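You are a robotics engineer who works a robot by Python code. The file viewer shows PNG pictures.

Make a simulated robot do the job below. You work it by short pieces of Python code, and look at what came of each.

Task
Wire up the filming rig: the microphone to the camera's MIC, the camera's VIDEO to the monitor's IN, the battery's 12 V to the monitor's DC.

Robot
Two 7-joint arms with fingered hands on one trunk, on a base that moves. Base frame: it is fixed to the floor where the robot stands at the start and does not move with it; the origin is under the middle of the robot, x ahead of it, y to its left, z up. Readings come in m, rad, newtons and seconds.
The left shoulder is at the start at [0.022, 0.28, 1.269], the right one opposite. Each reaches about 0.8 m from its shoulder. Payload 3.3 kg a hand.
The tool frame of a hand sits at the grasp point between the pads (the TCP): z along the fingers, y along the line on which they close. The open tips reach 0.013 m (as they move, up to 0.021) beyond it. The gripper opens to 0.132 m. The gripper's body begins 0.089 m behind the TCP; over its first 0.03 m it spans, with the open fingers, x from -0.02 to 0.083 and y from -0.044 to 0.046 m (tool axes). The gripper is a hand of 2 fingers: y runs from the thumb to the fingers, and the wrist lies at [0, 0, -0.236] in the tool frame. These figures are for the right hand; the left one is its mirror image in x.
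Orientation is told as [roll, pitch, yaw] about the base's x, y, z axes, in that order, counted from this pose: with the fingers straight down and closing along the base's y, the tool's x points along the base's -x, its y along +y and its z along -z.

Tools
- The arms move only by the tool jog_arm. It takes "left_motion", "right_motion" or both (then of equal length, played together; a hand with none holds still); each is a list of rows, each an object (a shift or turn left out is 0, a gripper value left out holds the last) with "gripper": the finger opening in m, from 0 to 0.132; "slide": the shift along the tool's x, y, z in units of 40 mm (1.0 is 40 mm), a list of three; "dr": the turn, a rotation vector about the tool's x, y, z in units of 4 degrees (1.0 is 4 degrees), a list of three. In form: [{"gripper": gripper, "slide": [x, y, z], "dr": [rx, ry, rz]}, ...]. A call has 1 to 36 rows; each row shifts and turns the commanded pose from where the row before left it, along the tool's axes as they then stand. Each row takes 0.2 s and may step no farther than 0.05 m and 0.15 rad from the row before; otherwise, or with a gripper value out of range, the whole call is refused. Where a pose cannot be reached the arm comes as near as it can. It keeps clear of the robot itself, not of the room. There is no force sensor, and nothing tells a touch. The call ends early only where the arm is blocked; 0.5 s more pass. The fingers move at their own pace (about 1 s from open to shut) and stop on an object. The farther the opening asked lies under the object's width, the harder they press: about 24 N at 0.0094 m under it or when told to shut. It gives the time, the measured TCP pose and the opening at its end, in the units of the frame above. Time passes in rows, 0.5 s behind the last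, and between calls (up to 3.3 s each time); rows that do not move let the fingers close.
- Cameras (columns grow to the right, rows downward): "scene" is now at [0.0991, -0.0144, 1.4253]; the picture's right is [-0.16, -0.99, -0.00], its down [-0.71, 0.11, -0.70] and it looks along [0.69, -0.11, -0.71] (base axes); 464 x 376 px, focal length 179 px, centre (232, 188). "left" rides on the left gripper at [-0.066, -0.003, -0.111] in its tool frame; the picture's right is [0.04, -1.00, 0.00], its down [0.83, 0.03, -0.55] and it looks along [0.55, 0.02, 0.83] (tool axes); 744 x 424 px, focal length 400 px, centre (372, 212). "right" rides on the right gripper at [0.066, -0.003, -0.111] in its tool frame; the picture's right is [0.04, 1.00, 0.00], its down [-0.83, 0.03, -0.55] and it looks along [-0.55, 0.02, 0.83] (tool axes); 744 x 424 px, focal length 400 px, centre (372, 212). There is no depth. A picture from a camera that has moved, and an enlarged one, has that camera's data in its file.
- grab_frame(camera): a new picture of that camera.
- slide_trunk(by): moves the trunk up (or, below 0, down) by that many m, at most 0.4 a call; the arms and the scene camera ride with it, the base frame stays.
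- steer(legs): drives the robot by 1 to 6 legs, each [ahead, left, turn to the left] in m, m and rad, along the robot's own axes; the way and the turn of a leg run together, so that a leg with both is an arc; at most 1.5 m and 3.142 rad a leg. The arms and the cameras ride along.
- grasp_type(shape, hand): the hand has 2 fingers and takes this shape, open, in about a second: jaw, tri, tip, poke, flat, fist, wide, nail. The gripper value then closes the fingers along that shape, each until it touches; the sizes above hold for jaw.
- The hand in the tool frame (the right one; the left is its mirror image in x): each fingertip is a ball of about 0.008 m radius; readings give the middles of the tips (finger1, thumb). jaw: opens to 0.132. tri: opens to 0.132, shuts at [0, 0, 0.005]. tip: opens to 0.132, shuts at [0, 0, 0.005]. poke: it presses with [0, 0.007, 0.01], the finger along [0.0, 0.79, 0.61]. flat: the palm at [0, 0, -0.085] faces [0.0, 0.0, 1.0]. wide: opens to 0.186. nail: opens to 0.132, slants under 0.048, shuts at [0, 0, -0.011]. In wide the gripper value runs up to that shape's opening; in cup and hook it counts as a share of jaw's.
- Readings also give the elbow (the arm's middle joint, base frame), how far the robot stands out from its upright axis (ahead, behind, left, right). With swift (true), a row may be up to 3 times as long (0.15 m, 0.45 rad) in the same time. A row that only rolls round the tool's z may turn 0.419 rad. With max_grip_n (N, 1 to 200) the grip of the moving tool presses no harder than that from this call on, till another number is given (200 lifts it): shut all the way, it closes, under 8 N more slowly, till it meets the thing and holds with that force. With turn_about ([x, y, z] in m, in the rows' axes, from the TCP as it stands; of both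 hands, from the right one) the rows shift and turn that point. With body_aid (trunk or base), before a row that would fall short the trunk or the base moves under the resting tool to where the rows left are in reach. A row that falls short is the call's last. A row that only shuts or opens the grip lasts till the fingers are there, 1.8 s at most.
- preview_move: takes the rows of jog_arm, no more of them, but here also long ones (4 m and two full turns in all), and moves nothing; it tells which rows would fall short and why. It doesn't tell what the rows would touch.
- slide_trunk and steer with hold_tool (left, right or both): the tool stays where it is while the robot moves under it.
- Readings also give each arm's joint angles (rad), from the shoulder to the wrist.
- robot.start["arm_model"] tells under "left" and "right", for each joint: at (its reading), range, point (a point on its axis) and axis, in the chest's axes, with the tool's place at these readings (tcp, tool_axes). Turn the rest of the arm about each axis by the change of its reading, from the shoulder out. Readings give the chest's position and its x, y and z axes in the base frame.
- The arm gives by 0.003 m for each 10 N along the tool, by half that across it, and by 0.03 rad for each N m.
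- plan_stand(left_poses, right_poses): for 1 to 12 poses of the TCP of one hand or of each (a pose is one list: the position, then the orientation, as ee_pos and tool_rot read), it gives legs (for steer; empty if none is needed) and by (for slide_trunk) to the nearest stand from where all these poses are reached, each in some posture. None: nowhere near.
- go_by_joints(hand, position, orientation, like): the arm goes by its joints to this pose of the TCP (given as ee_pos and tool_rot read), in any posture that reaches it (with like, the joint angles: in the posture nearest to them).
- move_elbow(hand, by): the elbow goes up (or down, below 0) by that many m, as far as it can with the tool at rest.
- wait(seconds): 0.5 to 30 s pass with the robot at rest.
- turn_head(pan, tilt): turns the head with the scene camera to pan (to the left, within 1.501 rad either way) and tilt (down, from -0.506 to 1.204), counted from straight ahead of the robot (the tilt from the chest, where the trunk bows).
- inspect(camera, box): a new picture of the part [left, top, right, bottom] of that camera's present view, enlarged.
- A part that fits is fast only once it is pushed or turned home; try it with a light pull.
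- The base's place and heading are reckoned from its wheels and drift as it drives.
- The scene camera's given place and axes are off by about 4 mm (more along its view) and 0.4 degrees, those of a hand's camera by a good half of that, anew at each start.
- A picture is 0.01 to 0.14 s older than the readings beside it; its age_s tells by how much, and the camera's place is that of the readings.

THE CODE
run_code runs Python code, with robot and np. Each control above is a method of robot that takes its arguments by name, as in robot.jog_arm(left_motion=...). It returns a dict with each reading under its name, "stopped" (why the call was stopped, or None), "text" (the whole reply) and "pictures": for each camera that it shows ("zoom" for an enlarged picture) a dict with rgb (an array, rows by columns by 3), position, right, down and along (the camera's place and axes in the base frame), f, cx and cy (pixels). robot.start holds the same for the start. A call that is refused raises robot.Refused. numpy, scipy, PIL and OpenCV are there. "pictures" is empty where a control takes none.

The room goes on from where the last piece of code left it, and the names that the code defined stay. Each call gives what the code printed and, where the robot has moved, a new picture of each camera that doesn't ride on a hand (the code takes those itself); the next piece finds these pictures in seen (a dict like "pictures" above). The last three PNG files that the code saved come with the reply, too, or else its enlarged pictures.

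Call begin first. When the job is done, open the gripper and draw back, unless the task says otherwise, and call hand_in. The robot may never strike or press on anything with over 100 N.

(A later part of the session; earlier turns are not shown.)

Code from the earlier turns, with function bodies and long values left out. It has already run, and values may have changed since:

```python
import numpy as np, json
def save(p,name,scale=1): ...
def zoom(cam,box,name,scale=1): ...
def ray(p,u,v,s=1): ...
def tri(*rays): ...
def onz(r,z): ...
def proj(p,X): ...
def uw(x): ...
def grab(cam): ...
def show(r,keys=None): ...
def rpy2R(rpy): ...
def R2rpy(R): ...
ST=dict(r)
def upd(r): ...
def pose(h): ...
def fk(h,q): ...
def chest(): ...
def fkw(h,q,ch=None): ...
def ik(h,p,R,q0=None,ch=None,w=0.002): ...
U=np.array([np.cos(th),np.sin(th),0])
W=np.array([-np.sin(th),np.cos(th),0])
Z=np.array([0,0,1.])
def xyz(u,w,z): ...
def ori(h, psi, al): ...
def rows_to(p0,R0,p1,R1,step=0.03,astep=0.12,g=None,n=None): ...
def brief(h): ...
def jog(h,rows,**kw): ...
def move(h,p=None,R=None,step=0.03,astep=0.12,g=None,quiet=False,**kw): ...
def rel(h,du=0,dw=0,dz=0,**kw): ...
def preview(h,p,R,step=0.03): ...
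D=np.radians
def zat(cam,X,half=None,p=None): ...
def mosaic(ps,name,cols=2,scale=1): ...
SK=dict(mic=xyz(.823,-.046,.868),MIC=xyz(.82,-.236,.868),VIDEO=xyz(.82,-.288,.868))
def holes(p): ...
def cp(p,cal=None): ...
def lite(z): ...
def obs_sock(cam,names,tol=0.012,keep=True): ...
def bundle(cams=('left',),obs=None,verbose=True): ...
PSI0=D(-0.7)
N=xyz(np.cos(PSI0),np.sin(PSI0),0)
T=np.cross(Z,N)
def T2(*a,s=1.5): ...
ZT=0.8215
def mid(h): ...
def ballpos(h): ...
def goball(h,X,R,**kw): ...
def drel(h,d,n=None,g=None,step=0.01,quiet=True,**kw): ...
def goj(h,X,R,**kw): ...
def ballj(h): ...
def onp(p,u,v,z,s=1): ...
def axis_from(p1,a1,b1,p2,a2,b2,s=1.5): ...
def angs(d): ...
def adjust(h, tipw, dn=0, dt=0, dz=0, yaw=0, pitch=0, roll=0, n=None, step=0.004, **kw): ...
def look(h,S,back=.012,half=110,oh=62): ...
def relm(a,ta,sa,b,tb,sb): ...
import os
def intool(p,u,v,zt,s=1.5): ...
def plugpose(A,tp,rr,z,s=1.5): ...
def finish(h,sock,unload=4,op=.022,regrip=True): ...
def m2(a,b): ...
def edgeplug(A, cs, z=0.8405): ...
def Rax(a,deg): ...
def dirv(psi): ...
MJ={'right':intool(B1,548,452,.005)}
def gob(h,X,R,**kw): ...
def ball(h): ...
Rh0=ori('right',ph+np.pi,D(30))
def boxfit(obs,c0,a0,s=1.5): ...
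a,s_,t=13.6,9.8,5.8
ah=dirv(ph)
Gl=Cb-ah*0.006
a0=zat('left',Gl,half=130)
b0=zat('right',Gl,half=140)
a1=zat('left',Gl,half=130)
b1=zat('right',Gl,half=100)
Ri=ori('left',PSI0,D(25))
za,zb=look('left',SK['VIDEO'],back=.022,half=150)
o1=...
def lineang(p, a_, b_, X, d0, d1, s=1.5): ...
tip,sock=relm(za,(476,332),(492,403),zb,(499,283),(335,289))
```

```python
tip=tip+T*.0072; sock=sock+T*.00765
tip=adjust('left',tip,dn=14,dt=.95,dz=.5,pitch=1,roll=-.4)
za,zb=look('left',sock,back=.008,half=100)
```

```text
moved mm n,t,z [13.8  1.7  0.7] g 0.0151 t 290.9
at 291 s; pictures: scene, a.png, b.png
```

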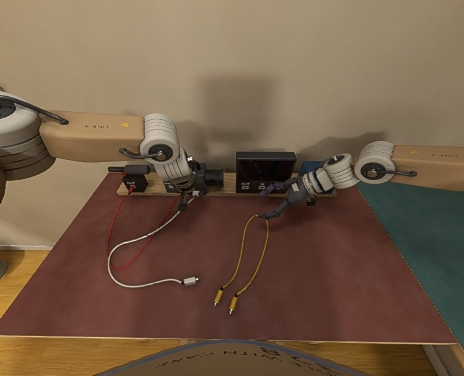

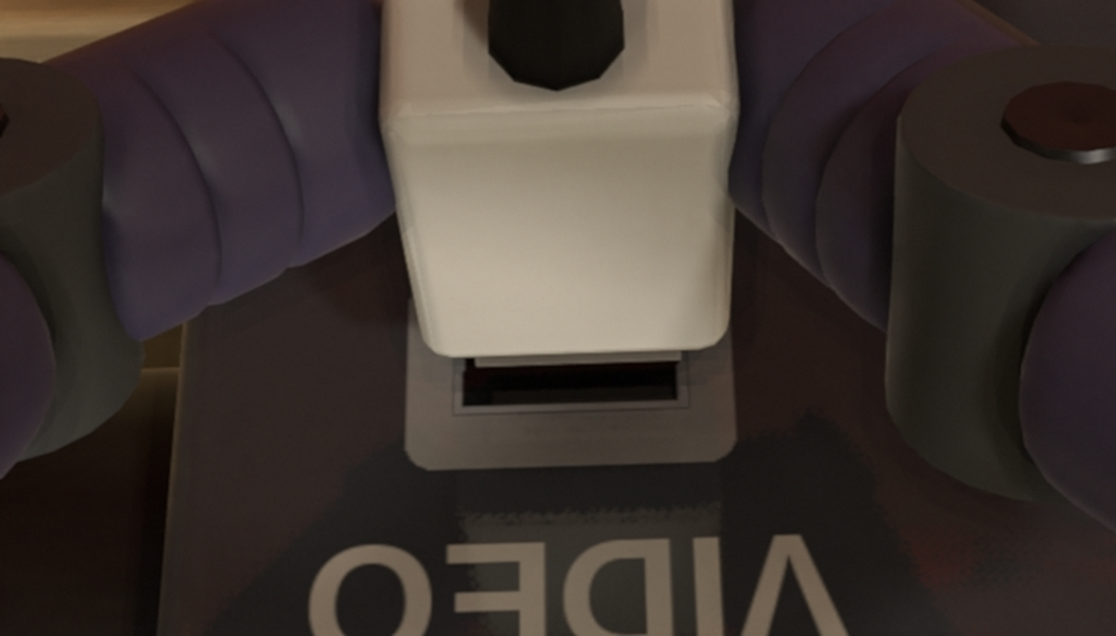

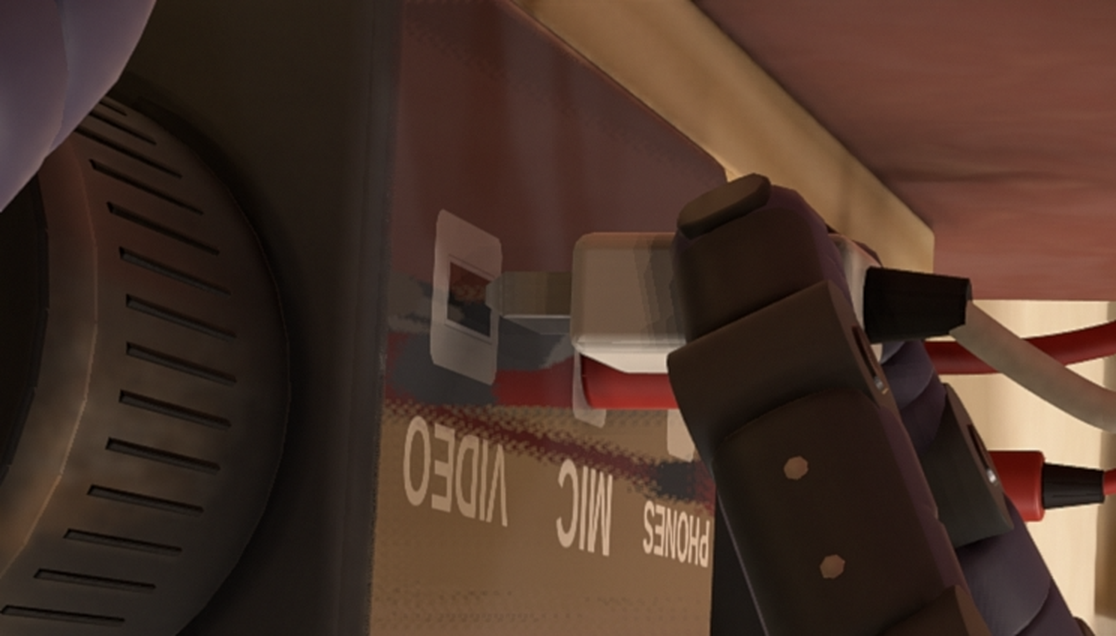

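```python
t_,s__=relm(za,(474,353),(463,371),zb,(487,294),(448,290))
d=(s__-t_)*1000
tip=adjust('left',tip,dn=d@N-1.2,dt=d@T+.4,dz=d[2])
a0,b0=look('left',sock,back=.008,half=100)
tip=adjust('left',tip,dn=4.5,step=.0015)
za,zb=look('left',sock,back=.008,half=100)
mosaic([a0,b0,za,zb],'a.png'); os.remove('b.png')
```

```text
tip-sock mm n,t,z [-3.55  1.07  0.32] res 0.68 0.81 sock [ 0.7958 -0.2857  0.8765]
moved mm n,t,z [2.5 0.3 0.7] g 0.0151 t 291.4
moved mm n,t,z [ 1.7 -0.  -1.5] g 0.0151 t 292.3
at 292 s; pictures: scene, a.png
```

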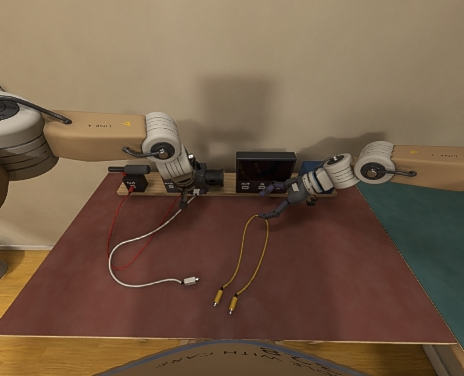

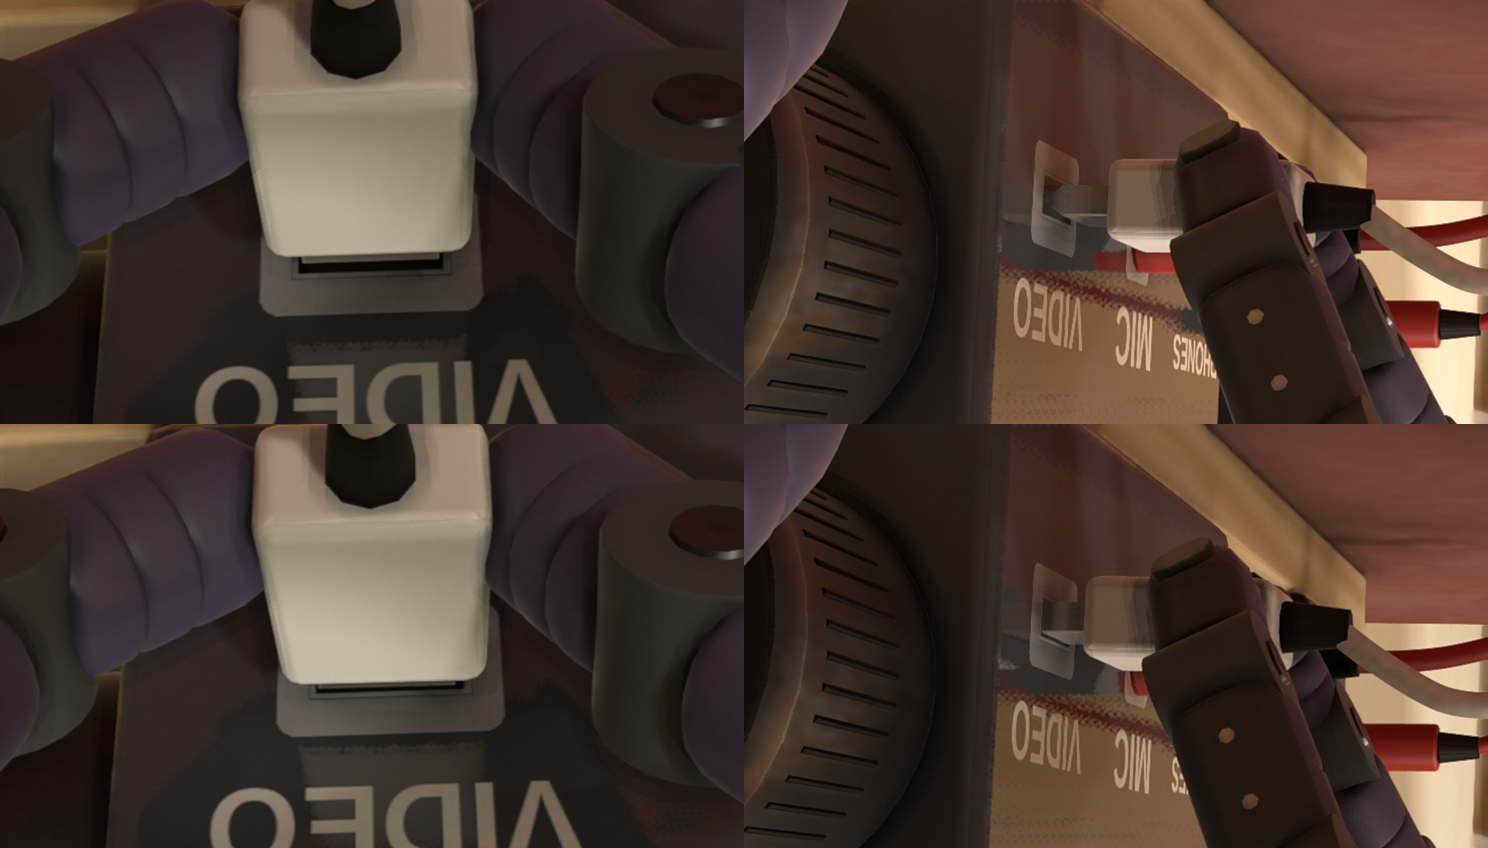

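```python
jog('left',[{'gripper':0.0}],max_grip_n=22); print(ST['left_gripper_width'])
tip=adjust('left',tip,dn=5,dz=.2,step=.0015)
a0,b0=look('left',sock,back=.008,half=100)
tip=adjust('left',tip,dn=4,step=.0015)
za,zb=look('left',sock,back=.008,half=100)
mosaic([a0,b0,za,zb],'a.png'); os.remove('b.png')
```

```text
0.0152
moved mm n,t,z [2.3 0.1 0. ] g 0.0151 t 294.0
moved mm n,t,z [ 4.8  0.2 -0.2] g 0.0151 t 295.0
at 295 s; pictures: scene, a.png
```

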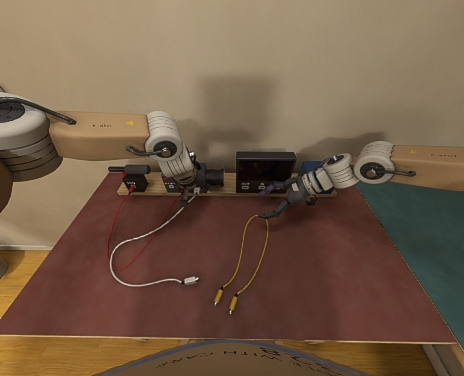

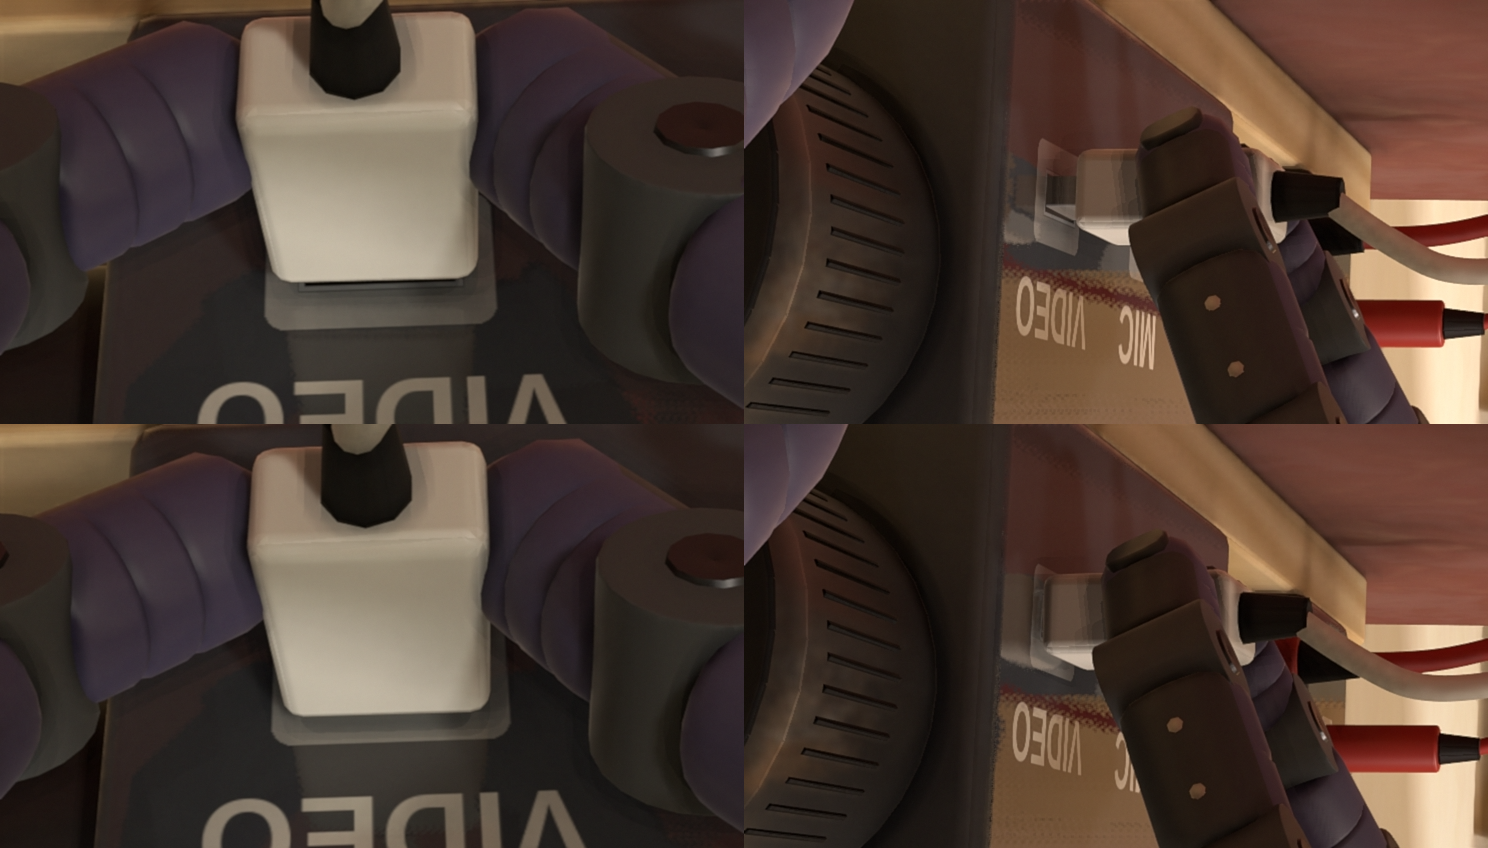

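```python
tip=adjust('left',tip,dn=2,step=.0015)
b0=zat('right',sock-N*.008); save(b0,'b.png',1.5)
finish('left',sock,unload=4.5,op=.03)
```

```text
moved mm n,t,z [ 0.9 -0.4 -0.2] g 0.0155 t 295.5
moved mm n,t,z [0.5 0.2 0.5] g 0.0156 t 296.2
moved mm n,t,z [ 0.1  0.3 -0.3] g 0.0156 t 297.1
moved mm n,t,z [-4.1 -1.9 -0.8] g 0.0169 t 299.9
moved mm n,t,z [-14.8   2.   35.1] g 0.0299 t 302.1
at 302 s; pictures: scene, b.png, a.png
```

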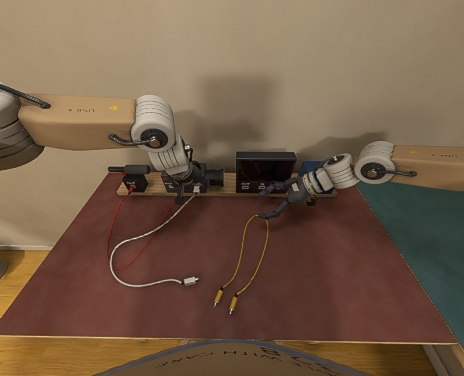

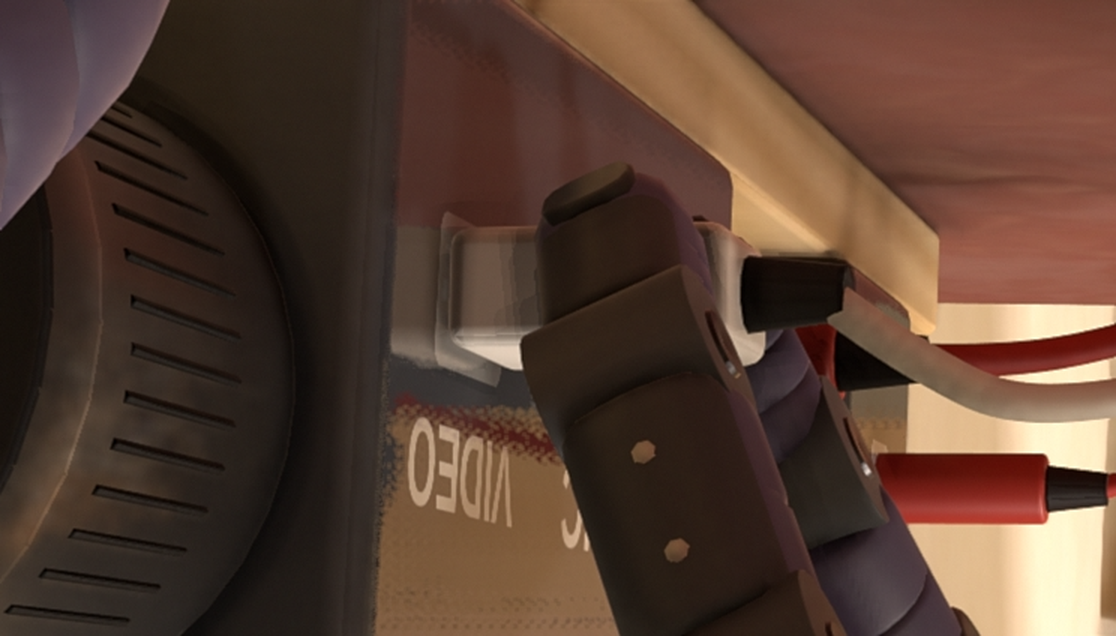

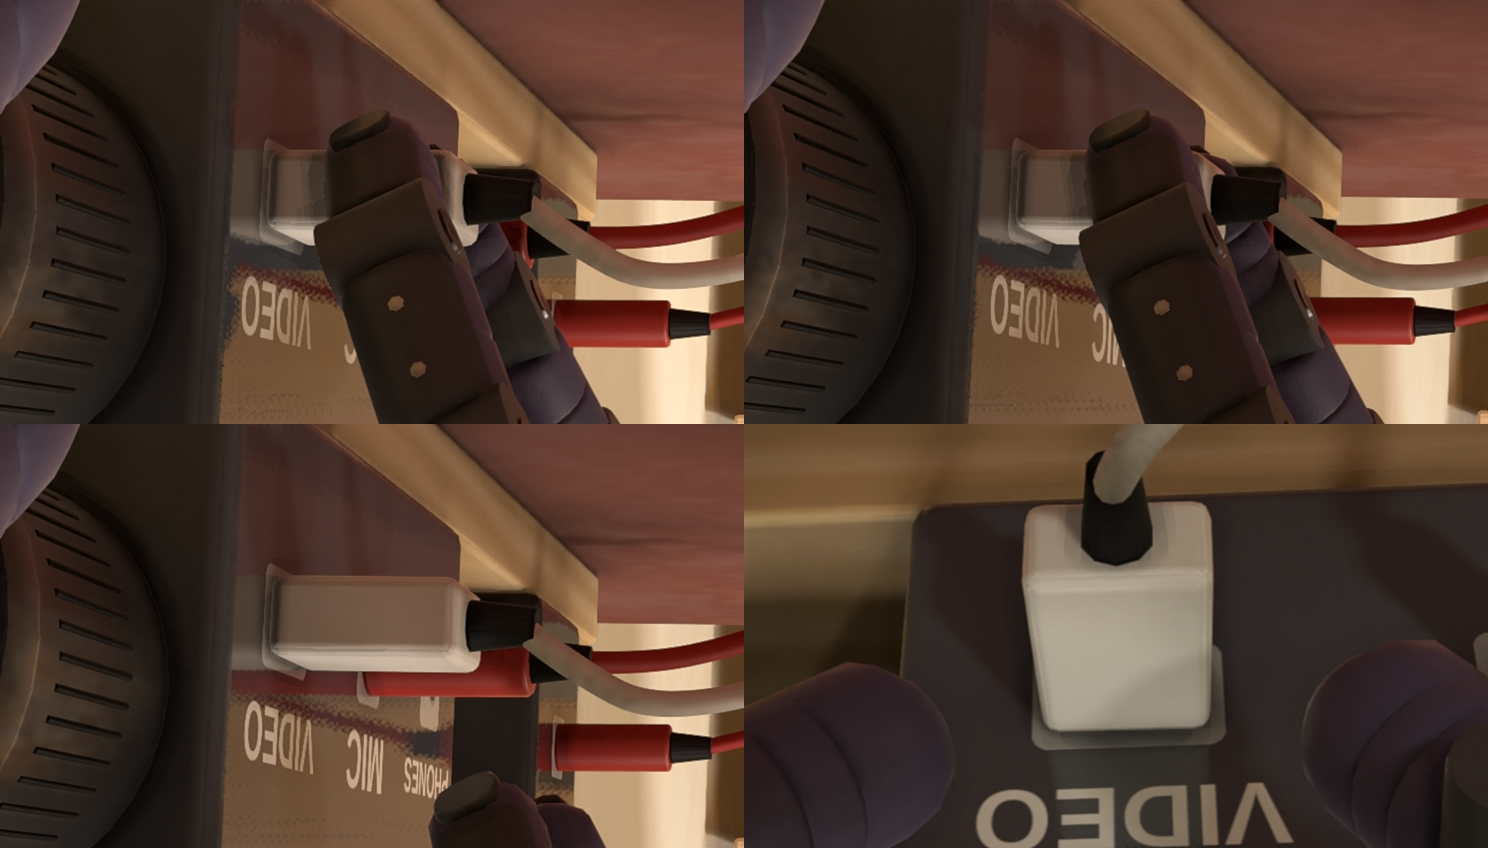

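```python
move('left',xyz(.62,-.18,.98),ori('left',D(-30),D(10)))
move('right',xyz(.58,-.50,.99),ori('right',D(30),D(0)),g=.1)
P=grab('right'); P['cam']='right'; save(P,'a.png',1.5)
Sz=zoom('scene',[60,160,460,350],'b.png',2); Sz['cam']='scene'
```

```text
left uwz [ 0.6185 -0.1789  0.9808] rpy [  0.   10.  150.5] g 0.0299 q [2.133, 0.634, -1.878, 2.094, -1.262, 0.232, 0.942] t 304.1 stopped None
right uwz [ 0.5788 -0.4995  0.9911] rpy [-0.4 -0.2 29.3] g 0.0996 q [2.159, 0.155, -1.841, 1.883, -1.23, 0.461, 1.225] t 306.8 stopped None
at 307 s; pictures: scene, a.png, b.png
```

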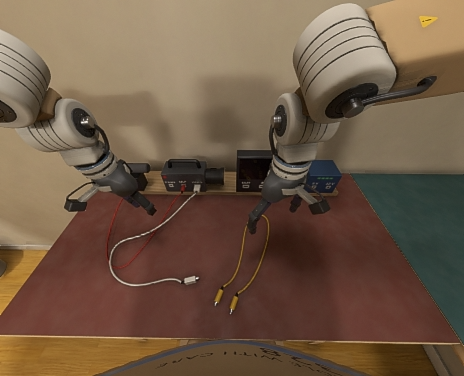

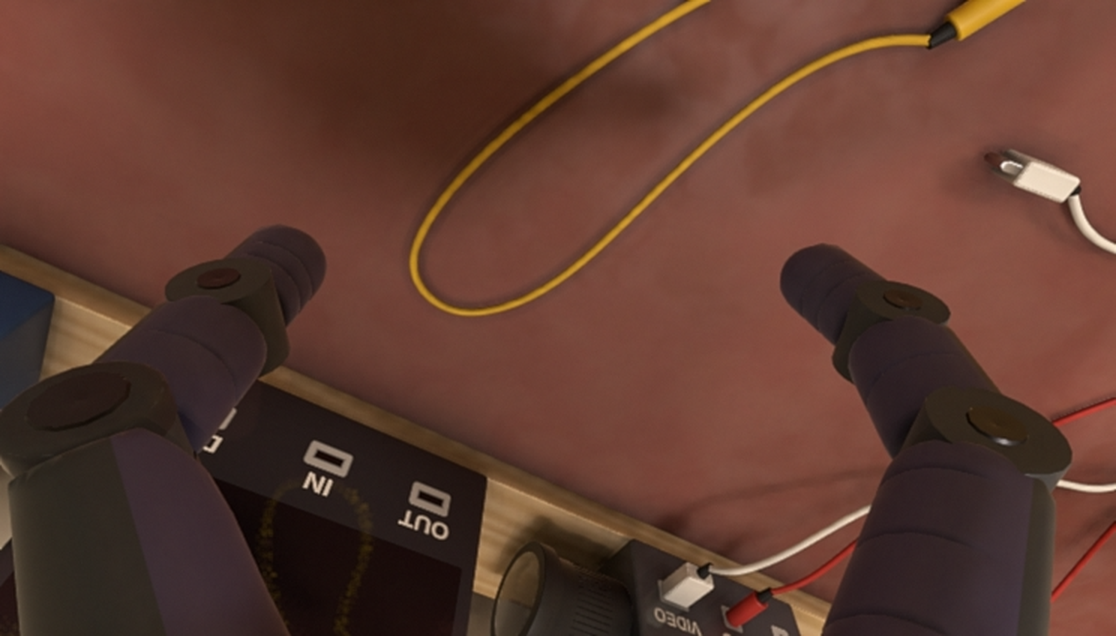

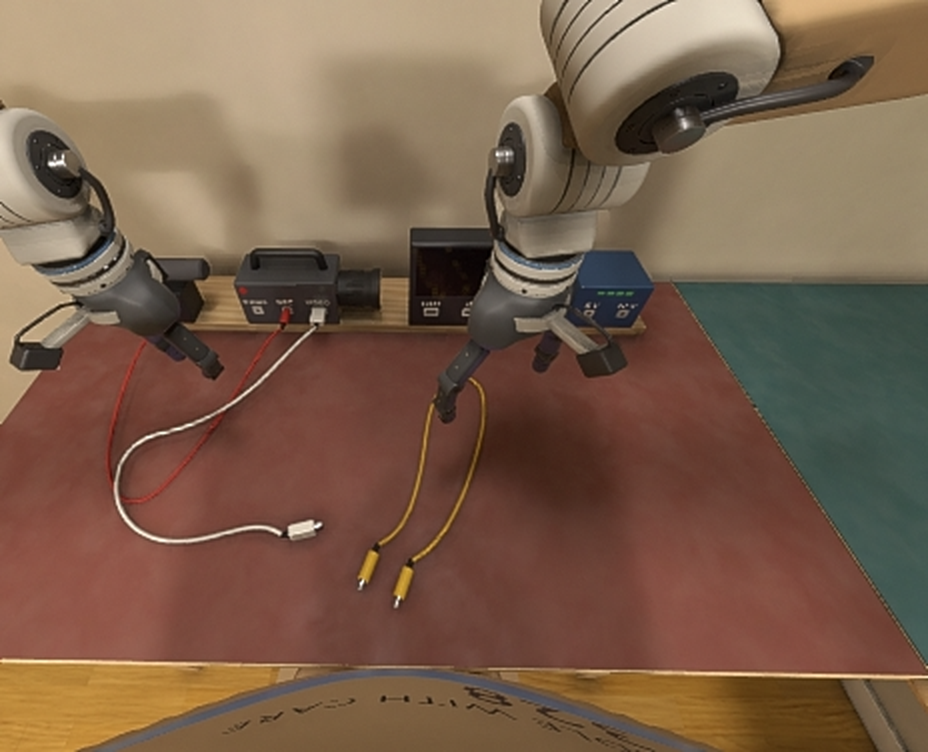

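```python
X=onp(P,478,266,.823,1.5); print(uw(X),uw(onp(P,440,308,.823,1.5)),[uw(onp(Sz,*e,.8215,2)) for e in ((760,420),(925,672),(5,660))])
jog('right',[{'gripper':0.0}],max_grip_n=5)
Rs=ori('right',D(80),0)
X[2]=ZT+0.012
gob('right',X+.04*Z,Rs); gob('right',X,Rs,step=.008)
drel('right',Z*(ZT+0.0095-ball('right')[2])); print(uw(ball('right')))
drel('right',xyz(-.01,-.07,0),step=.008); print(uw(ball('right')))
save(grab('right'),'a.png')
```

```text
[ 0.6764 -0.4894  0.823 ] [ 0.7107 -0.495   0.823 ] [array([ 0.6482, -0.9082,  0.8215]), array([ 0.3771, -0.9049,  0.8215]), array([ 0.3816, -0.0153,  0.8215])]
right uwz [ 0.6786 -0.4899  0.8786] rpy [ 0.2  0.3 80.3] g 0.0002 q [1.929, -0.07, -2.234, 1.321, -0.972, 0.482, 0.033] t 315.1 stopped None
right uwz [ 0.6767 -0.4901  0.8392] rpy [-0.1 -0.2 79.7] g 0.0002 q [1.82, -0.066, -2.229, 1.293, -0.965, 0.382, 0.023] t 316.8 stopped None
[ 0.6749 -0.4906  0.8315]
[ 0.6654 -0.5613  0.8298]
at 320 s; pictures: scene, a.png
```

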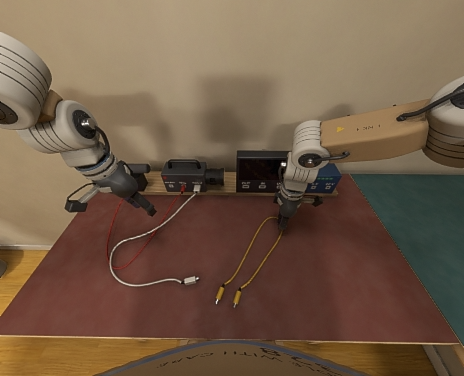

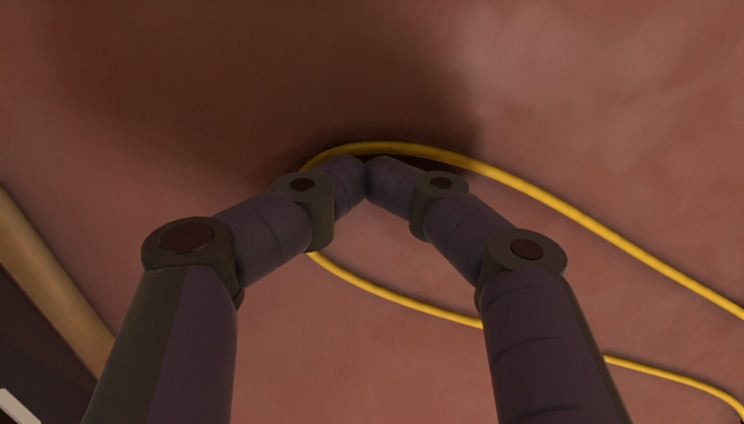

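```python
for tgt in ((.62,-.66),(.58,-.76),(.555,-.85)):
    d=xyz(*tgt,ZT+.0097)-ball('right'); drel('right',d,step=.012); print(uw(ball('right')))
drel('right',xyz(0,.008,0)); drel('right',.08*Z,step=.015)
save(grab('right'),'a.png')
```

```text
[ 0.62   -0.659   0.8328]
[ 0.5804 -0.7622  0.8311]
[ 0.5549 -0.8495  0.8309]
at 330 s; pictures: scene, a.png
```

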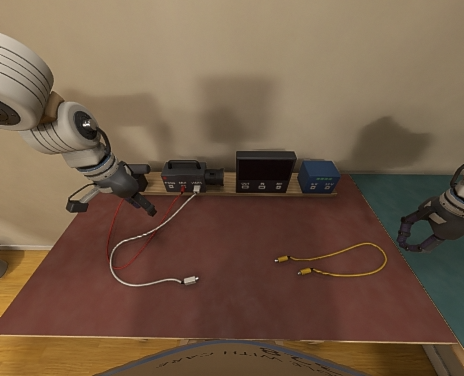

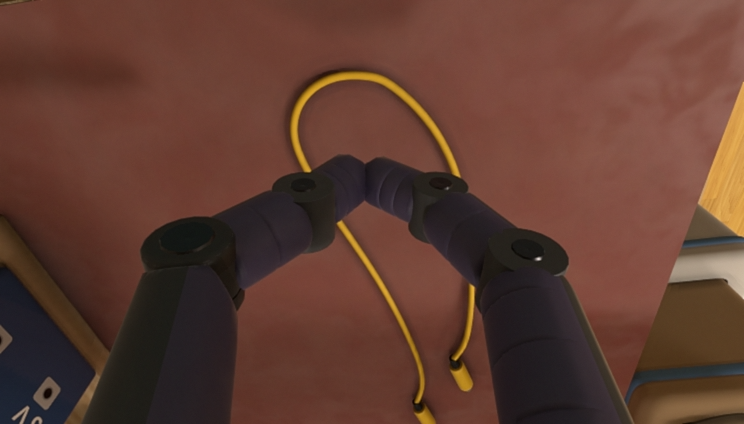

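```python
move('right',xyz(.58,-.66,.97),ori('right',D(30),D(20)),g=.036)
jog('left',[{'gripper':0.05}])
move('left',xyz(.50,-.28,.90),ori('left',D(-77),D(-10)))
A1=zat('left',xyz(.496,-.292,.835),half=110); save(A1,'a.png',1.5)
for ph in (0,25,45):
  for be in (10,25):
    H=xyz(.62,-.42,.93)
    q=np.array(ST['left_joint angles']); out=[]
    for k in np.linspace(0,1,7):
        p_=D(-77+(ph+77)*min(1,k*1.5)); R=Rax(dirv(p_),-90*max(0,k*1.5-.5))@ori('left',p_,D(-be))
        q,e=ik('left',xyz(.5,-.29,.93)*(1-k)+H*k,R,q); out.append(float(round(e,3)))
    ql,el=ik('right',H,ori('right',D(ph),D(25)))
    print(ph,be,out,q.round(2),'elbow',uw(fkw('left',q)[2][3]),'right',round(el,4),ql.round(2))
```

```text
right uwz [ 0.5776 -0.6591  0.9702] rpy [  0.2 -19.8  30.3] g 0.0361 q [2.189, 0.951, -1.951, 2.477, -1.18, 0.003, 0.993] t 332.2 stopped None
left uwz [ 0.5016 -0.2808  0.9001] rpy [ -0.1 -10.  103.2] g 0.0486 q [1.995, -0.017, -1.955, 2.094, -1.18, 0.269, 0.702] t 335.2 stopped None
0 10 [0.0, 0.0, 0.0, 0.0, 0.0, 0.0, 0.0] [ 1.02  0.46 -1.54  1.26 -0.21  0.91  0.86] elbow [ 0.4904 -0.0155  1.0473] right 0.0 [ 1.95 -0.19 -1.87  1.81 -1.31 -0.14  2.  ]
0 25 [0.0, 0.0, 0.0, 0.0, 0.0, 0.0, 0.0] [ 1.17  0.17 -1.69  0.74 -0.47  1.39  0.66] elbow [ 0.5253 -0.0965  1.0721] right 0.0 [ 1.95 -0.19 -1.87  1.81 -1.31 -0.14  2.  ]
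25 10 [0.0, 0.0, 0.0, 0.0, 0.0, 0.0, 0.0] [ 0.88  0.64 -1.64  1.73  0.24  0.28  0.91] elbow [0.4474 0.0317 1.0292] right 0.0 [ 1.93  0.01 -1.87  1.95 -1.15 -0.23  1.5 ]
25 25 [0.0, 0.0, 0.0, 0.0, 0.0, 0.0, 0.0] [ 0.92  0.56 -1.49  1.49 -0.09  0.65  0.88] elbow [0.4655 0.012  1.0336] right 0.0 [ 1.93  0.01 -1.87  1.95 -1.15 -0.23  1.5 ]
45 10 [0.0, 0.0, 0.0, 0.0, 0.0, 0.0, 0.0] [ 0.72  0.59 -1.7   1.93  0.59 -0.14  0.67] elbow [0.4214 0.0189 0.9945] right 0.0 [ 1.9   0.16 -1.88  1.97 -0.99 -0.2   1.02]
45 25 [0.0, 0.0, 0.0, 0.0, 0.0, 0.0, 0.0] [ 0.79  0.65 -1.57  1.8   0.25  0.17  0.84] elbow [0.4323 0.0333 1.015 ] right 0.0 [ 1.9   0.16 -1.88  1.97 -0.99 -0.2   1.02]
at 335 s; pictures: scene, a.png
```

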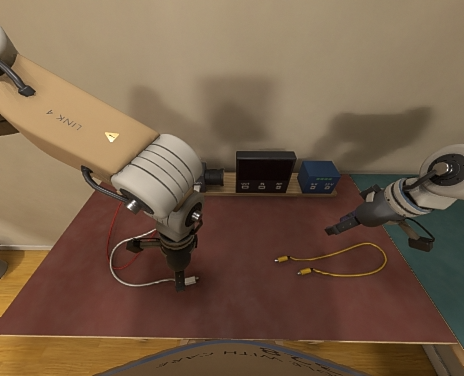

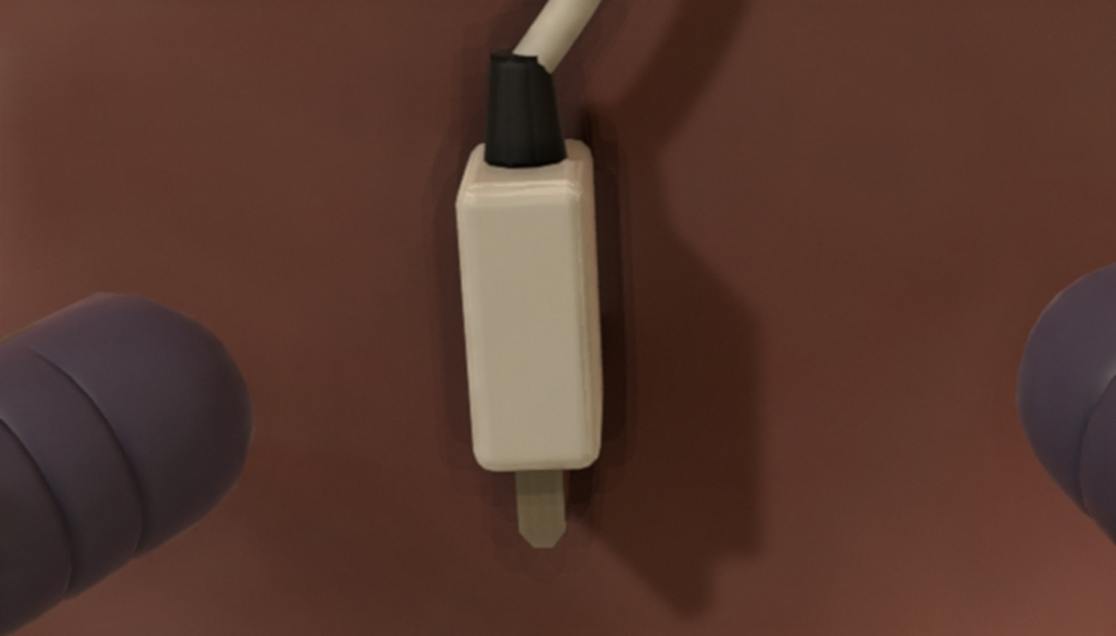

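```python
Cn,axw,psiw=edgeplug(A1,[(473,471),(598,468),(456,192),(583,189)])
MJ['left']=intool(A1,636,408,.005); print(MJ)
Gw=Cn+axw*0.0075; Gw[2]=ZT+0.0115
Rg=ori('left',psiw,D(-15))
jog('left',[{'gripper':0.028}])
gob('left',Gw+0.025*Z,Rg,step=.015); gob('left',Gw,Rg,step=.006)
b0=zat('left',Gw,half=120); save(b0,'a.png',1.5)
```

```text
centre [ 0.4934 -0.2938  0.8405] L 0.0269 wd 0.0119 psi -77.3
{'right': array([-0.0001,  0.0015,  0.005 ]), 'left': array([-0.0006,  0.0002,  0.005 ])}
left uwz [ 0.4957 -0.3022  0.8618] rpy [  0.2 -14.9 102.6] g 0.027 q [1.89, -0.202, -2.023, 1.899, -1.201, 0.283, 0.675] t 337.8 stopped None
left uwz [ 0.4946 -0.3028  0.8377] rpy [  0.2 -14.9 102.6] g 0.027 q [1.827, -0.223, -2.073, 1.861, -1.183, 0.23, 0.663] t 339.2 stopped None
at 339 s; pictures: scene, a.png
```

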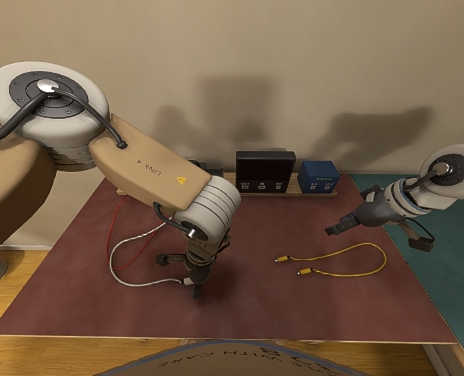

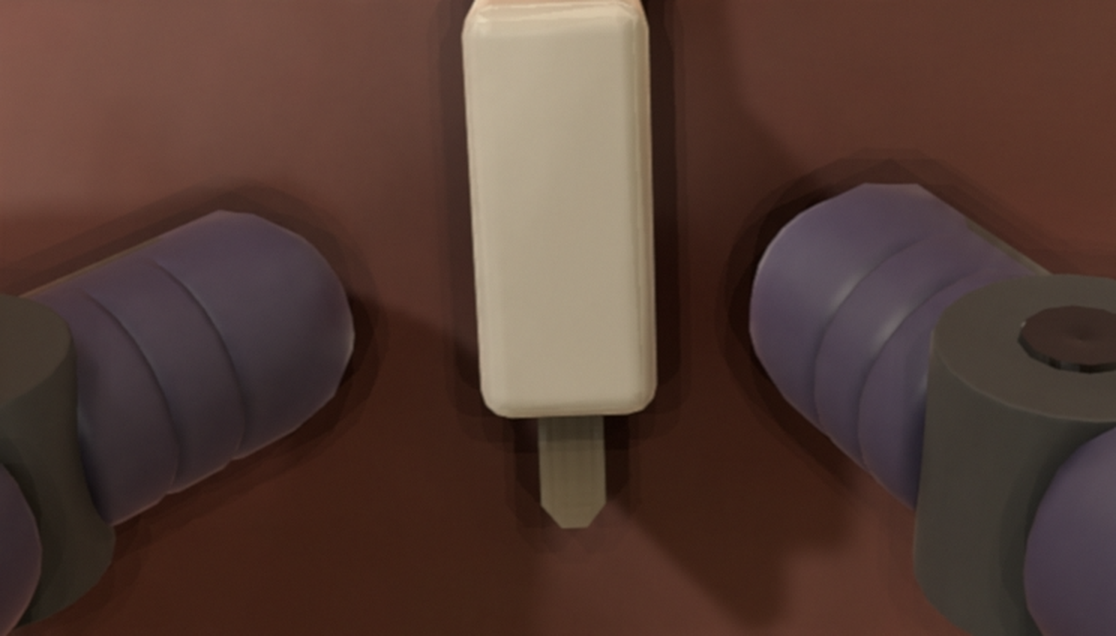

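```python
drel('left',-axw*0.0018-pose('left')[1][:,1]*0.001)
jog('left',[{'gripper':0.0}],max_grip_n=12); print(ST['left_gripper_width'])
drel('left',.03*Z,step=.008); print(ST['left_gripper_width'])
MJ['left']=np.array([0.0003,-0.0012,0.005])
ph=D(35); ah=dirv(ph); H=xyz(.61,-.42,.935)
gob('left',xyz(.53,-.31,.92),ori('left',D(-50),D(-15)),step=.02,astep=.1)
gob('left',xyz(.57,-.36,.935),Rax(dirv(D(-10)),-30)@ori('left',D(-10),D(-15)),step=.02,astep=.1)
Rh=Rax(ah,-90)@ori('left',ph,D(-15))
preview('left',H,Rh)
gob('left',xyz(.59,-.39,.935),Rax(dirv(D(15)),-60)@ori('left',D(15),D(-15)),step=.02,astep=.1)
gob('left',H,Rh,step=.02,astep=.1)
Rr=ori('right',ph,D(25))
gob('right',H-ah*0.014-Rr[:,2]*0.06,Rr)
A1=zat('right',H-ah*.008,half=110); A2=zat('left',H-ah*.008,half=140); save(A1,'a.png',1.5); save(A2,'b.png',1.5)
```

```text
0.0084
0.0084
left uwz [ 0.5302 -0.3111  0.923 ] rpy [ -0.2 -14.9 130.1] g 0.0084 q [2.035, -0.122, -1.984, 1.735, -1.213, 0.562, 0.906] t 343.9 stopped None
left uwz [ 0.572  -0.3578  0.9415] rpy [ 31.  -13.3 162.5] g 0.0084 q [1.758, 0.319, -1.778, 1.616, -1.011, 0.597, 1.196] t 346.1 stopped None
every row is in reach
left fingertips at the last pose, as now bent (base frame): [[0.695, -0.265, 0.946], [0.695, -0.264, 0.923]]
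left uwz [ 0.5896 -0.3867  0.9378] rpy [  60.8   -7.3 -178.2] g 0.0084 q [1.325, 0.723, -1.616, 1.929, -0.471, 0.22, 1.262] t 348.5 stopped None
left uwz [ 0.6079 -0.4164  0.9349] rpy [  89.8    0.3 -160. ] g 0.0083 q [0.794, 0.693, -1.599, 1.895, 0.271, 0.126, 0.812] t 350.3 stopped None
right uwz [ 0.5792 -0.4466  0.9921] rpy [ -0.1 -24.9  34.9] g 0.0361 q [2.152, 0.166, -1.77, 2.25, -1.114, -0.077, 1.508] t 352.9 stopped None
at 353 s; pictures: scene, a.png, b.png
```

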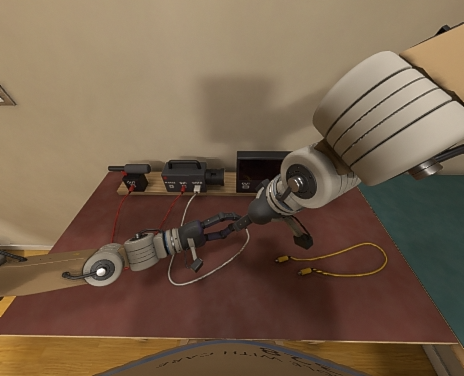

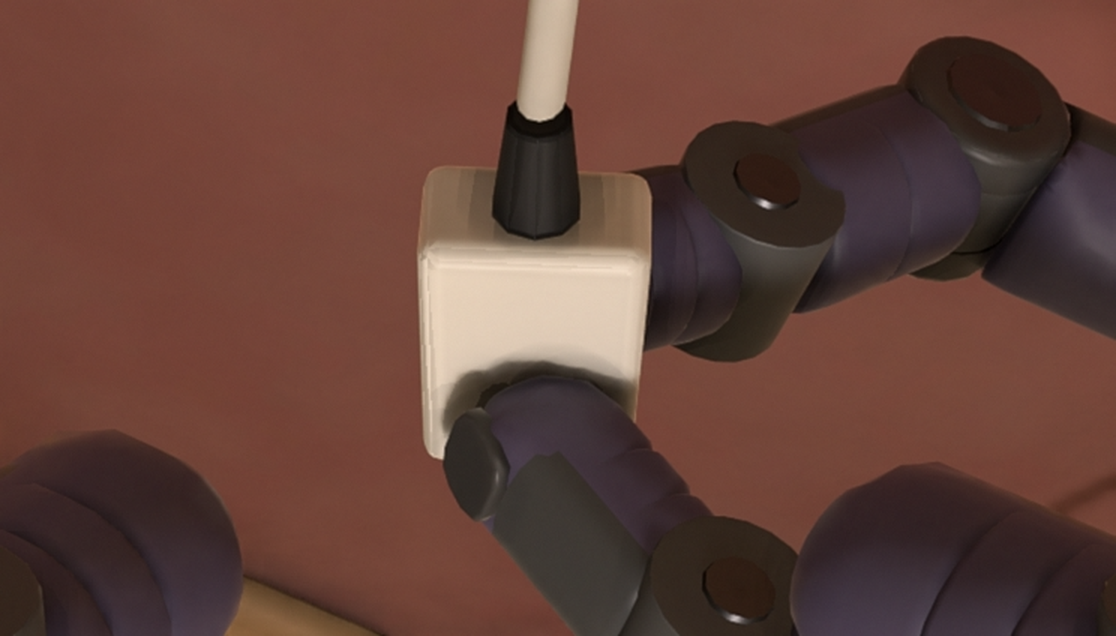

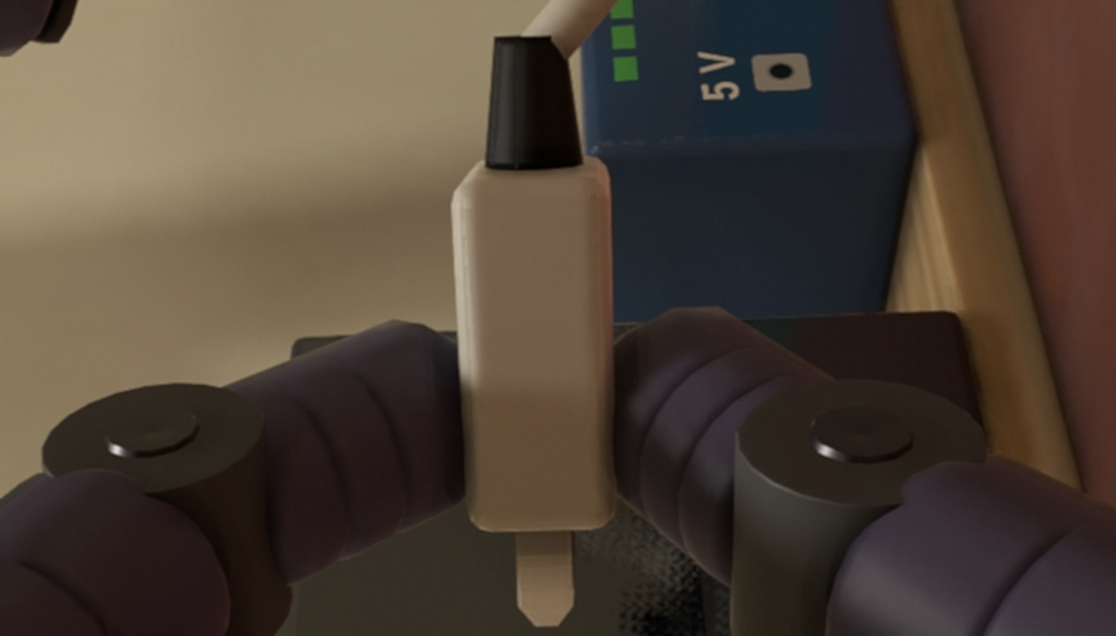

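```python
o1=[(A1,(-a,-s_,t),(417,250)),(A1,(-a,s_,t),(651,258)),(A1,(-a,-s_,-t),(426,166)),(A1,(-a,s_,-t),(650,174)),(A1,(a,-s_,t),(425,458))]
o2=[(A2,(-a,s_,t),(451,190)),(A2,(-a,s_,-t),(608,188)),(A2,(a,s_,t),(469,532)),(A2,(a,s_,-t),(616,528)),(A2,(-a,-s_,t),(474,160)),(A2,(-a,-s_,-t),(604,156))]
c1,R1=boxfit(o1,H,ah); boxfit(o2,H,ah); Cb,Rb=boxfit(o1+o2,H,ah)
print('giver ball in plug frame',Rb.T@(ball('left')-Cb)*1000)
MJ['right']=intool(A1,517,580,.005); print(MJ)
# keep the lateral place as the receiving camera sees it
v=c1-A1['position']; v/=np.linalg.norm(v); Cb=c1+v*((Cb-c1)@v); print(uw(Cb))
ph=np.arctan2(R1[:,0]@W,R1[:,0]@U); ah=dirv(ph); Rr=ori('right',ph,D(25))
Gl=Cb-ah*0.0065
gob('right',Gl-Rr[:,2]*0.025,Rr,step=.01)
gob('right',Gl,Rr,step=.006)
A1=zat('right',Gl,half=130); A2=zat('left',Gl,half=140); save(A1,'a.png',1.5); save(A2,'b.png',1.5)
```

```text
centre [ 0.607  -0.4231  0.9345] psi 35.3 pitch-up 2.1 roll 1.0 rms 0.3
centre [ 0.6068 -0.4239  0.9367] psi 34.2 pitch-up 0.7 roll 1.0 rms 0.11
centre [ 0.6062 -0.4237  0.9363] psi 34.8 pitch-up 1.2 roll 1.2 rms 0.49
giver ball in plug frame [ 4.7721  1.8882 -0.8396]
{'right': array([-0.0014,  0.0022,  0.005 ]), 'left': array([ 0.0003, -0.0012,  0.005 ])}
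[ 0.6059 -0.424   0.9358]
right uwz [ 0.5901 -0.4382  0.9637] rpy [ -0.1 -24.9  34.8] g 0.0361 q [2.063, 0.127, -1.829, 2.183, -1.096, -0.166, 1.454] t 354.1 stopped None
right uwz [ 0.5979 -0.4293  0.9391] rpy [  0.1 -25.2  35.9] g 0.0361 q [1.99, 0.105, -1.873, 2.128, -1.068, -0.237, 1.382] t 355.5 stopped None
at 356 s; pictures: scene, a.png, b.png
```

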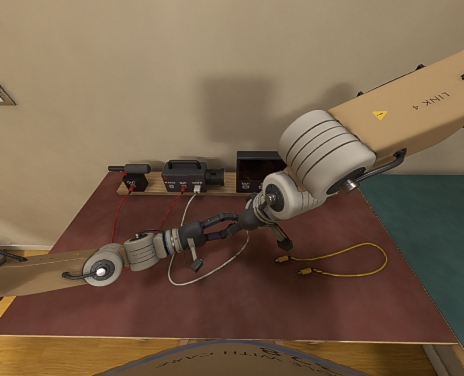

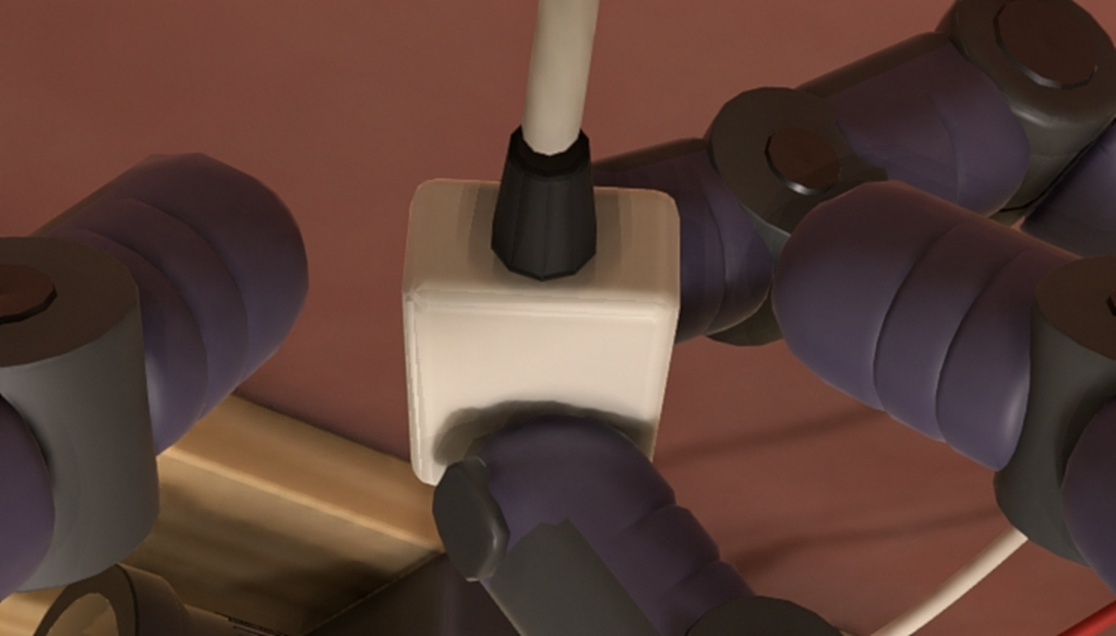

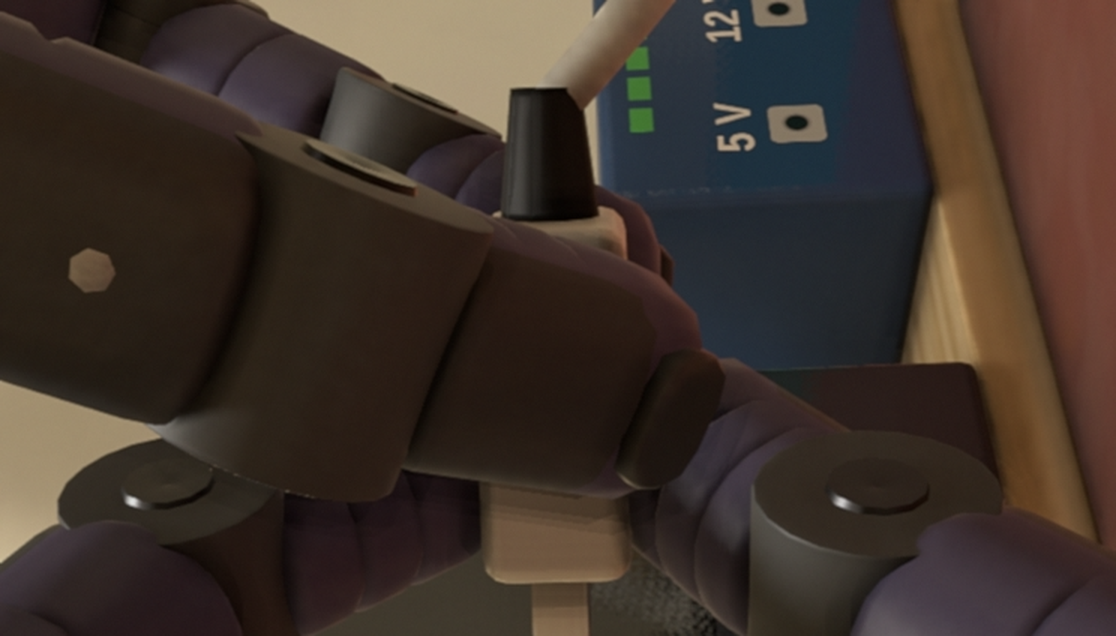

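```python
drel('right',0.001*Z)
jog('right',[{'gripper':0.0}],max_grip_n=14); print(ST['right_gripper_width'])
a0=zat('right',Gl,half=130); b0=zat('left',Gl,half=140)
jog('left',[{'gripper':0.04}])
drel('left',-pose('left')[1][:,2]*0.06,step=.012)
a1=zat('right',Gl,half=130); b1=zat('left',Gl,half=100); print(ST['right_gripper_width'])
mosaic([a0,b0,a1,b1],'a.png')
for (u,w,z) in ((.68,-.33,.93),(.69,-.35,.94)):
  for al in (35,45):
    print(ik('left',xyz(u,w,z),ori('left',D(-78),D(al)),[1.6,.5,-1.9,1.6,-.5,.3,0]))
```

```text
0.0161
0.0161
(array([ 1.7975,  0.5015, -1.9516,  1.7112, -0.6528,  0.2082, -0.0626]), np.float64(5.563885228795868e-06))
(array([ 1.6934,  0.6307, -1.9261,  1.7562, -0.4936,  0.1935, -0.1648]), np.float64(7.72235839525654e-06))
(array([ 1.8105,  0.4292, -1.939 ,  1.642 , -0.661 ,  0.237 , -0.0348]), np.float64(4.521284180694311e-06))
(array([ 1.7078,  0.5608, -1.91  ,  1.7013, -0.5046,  0.2059, -0.1272]), np.float64(5.263074813264251e-06))
at 361 s; pictures: scene, a.png
```

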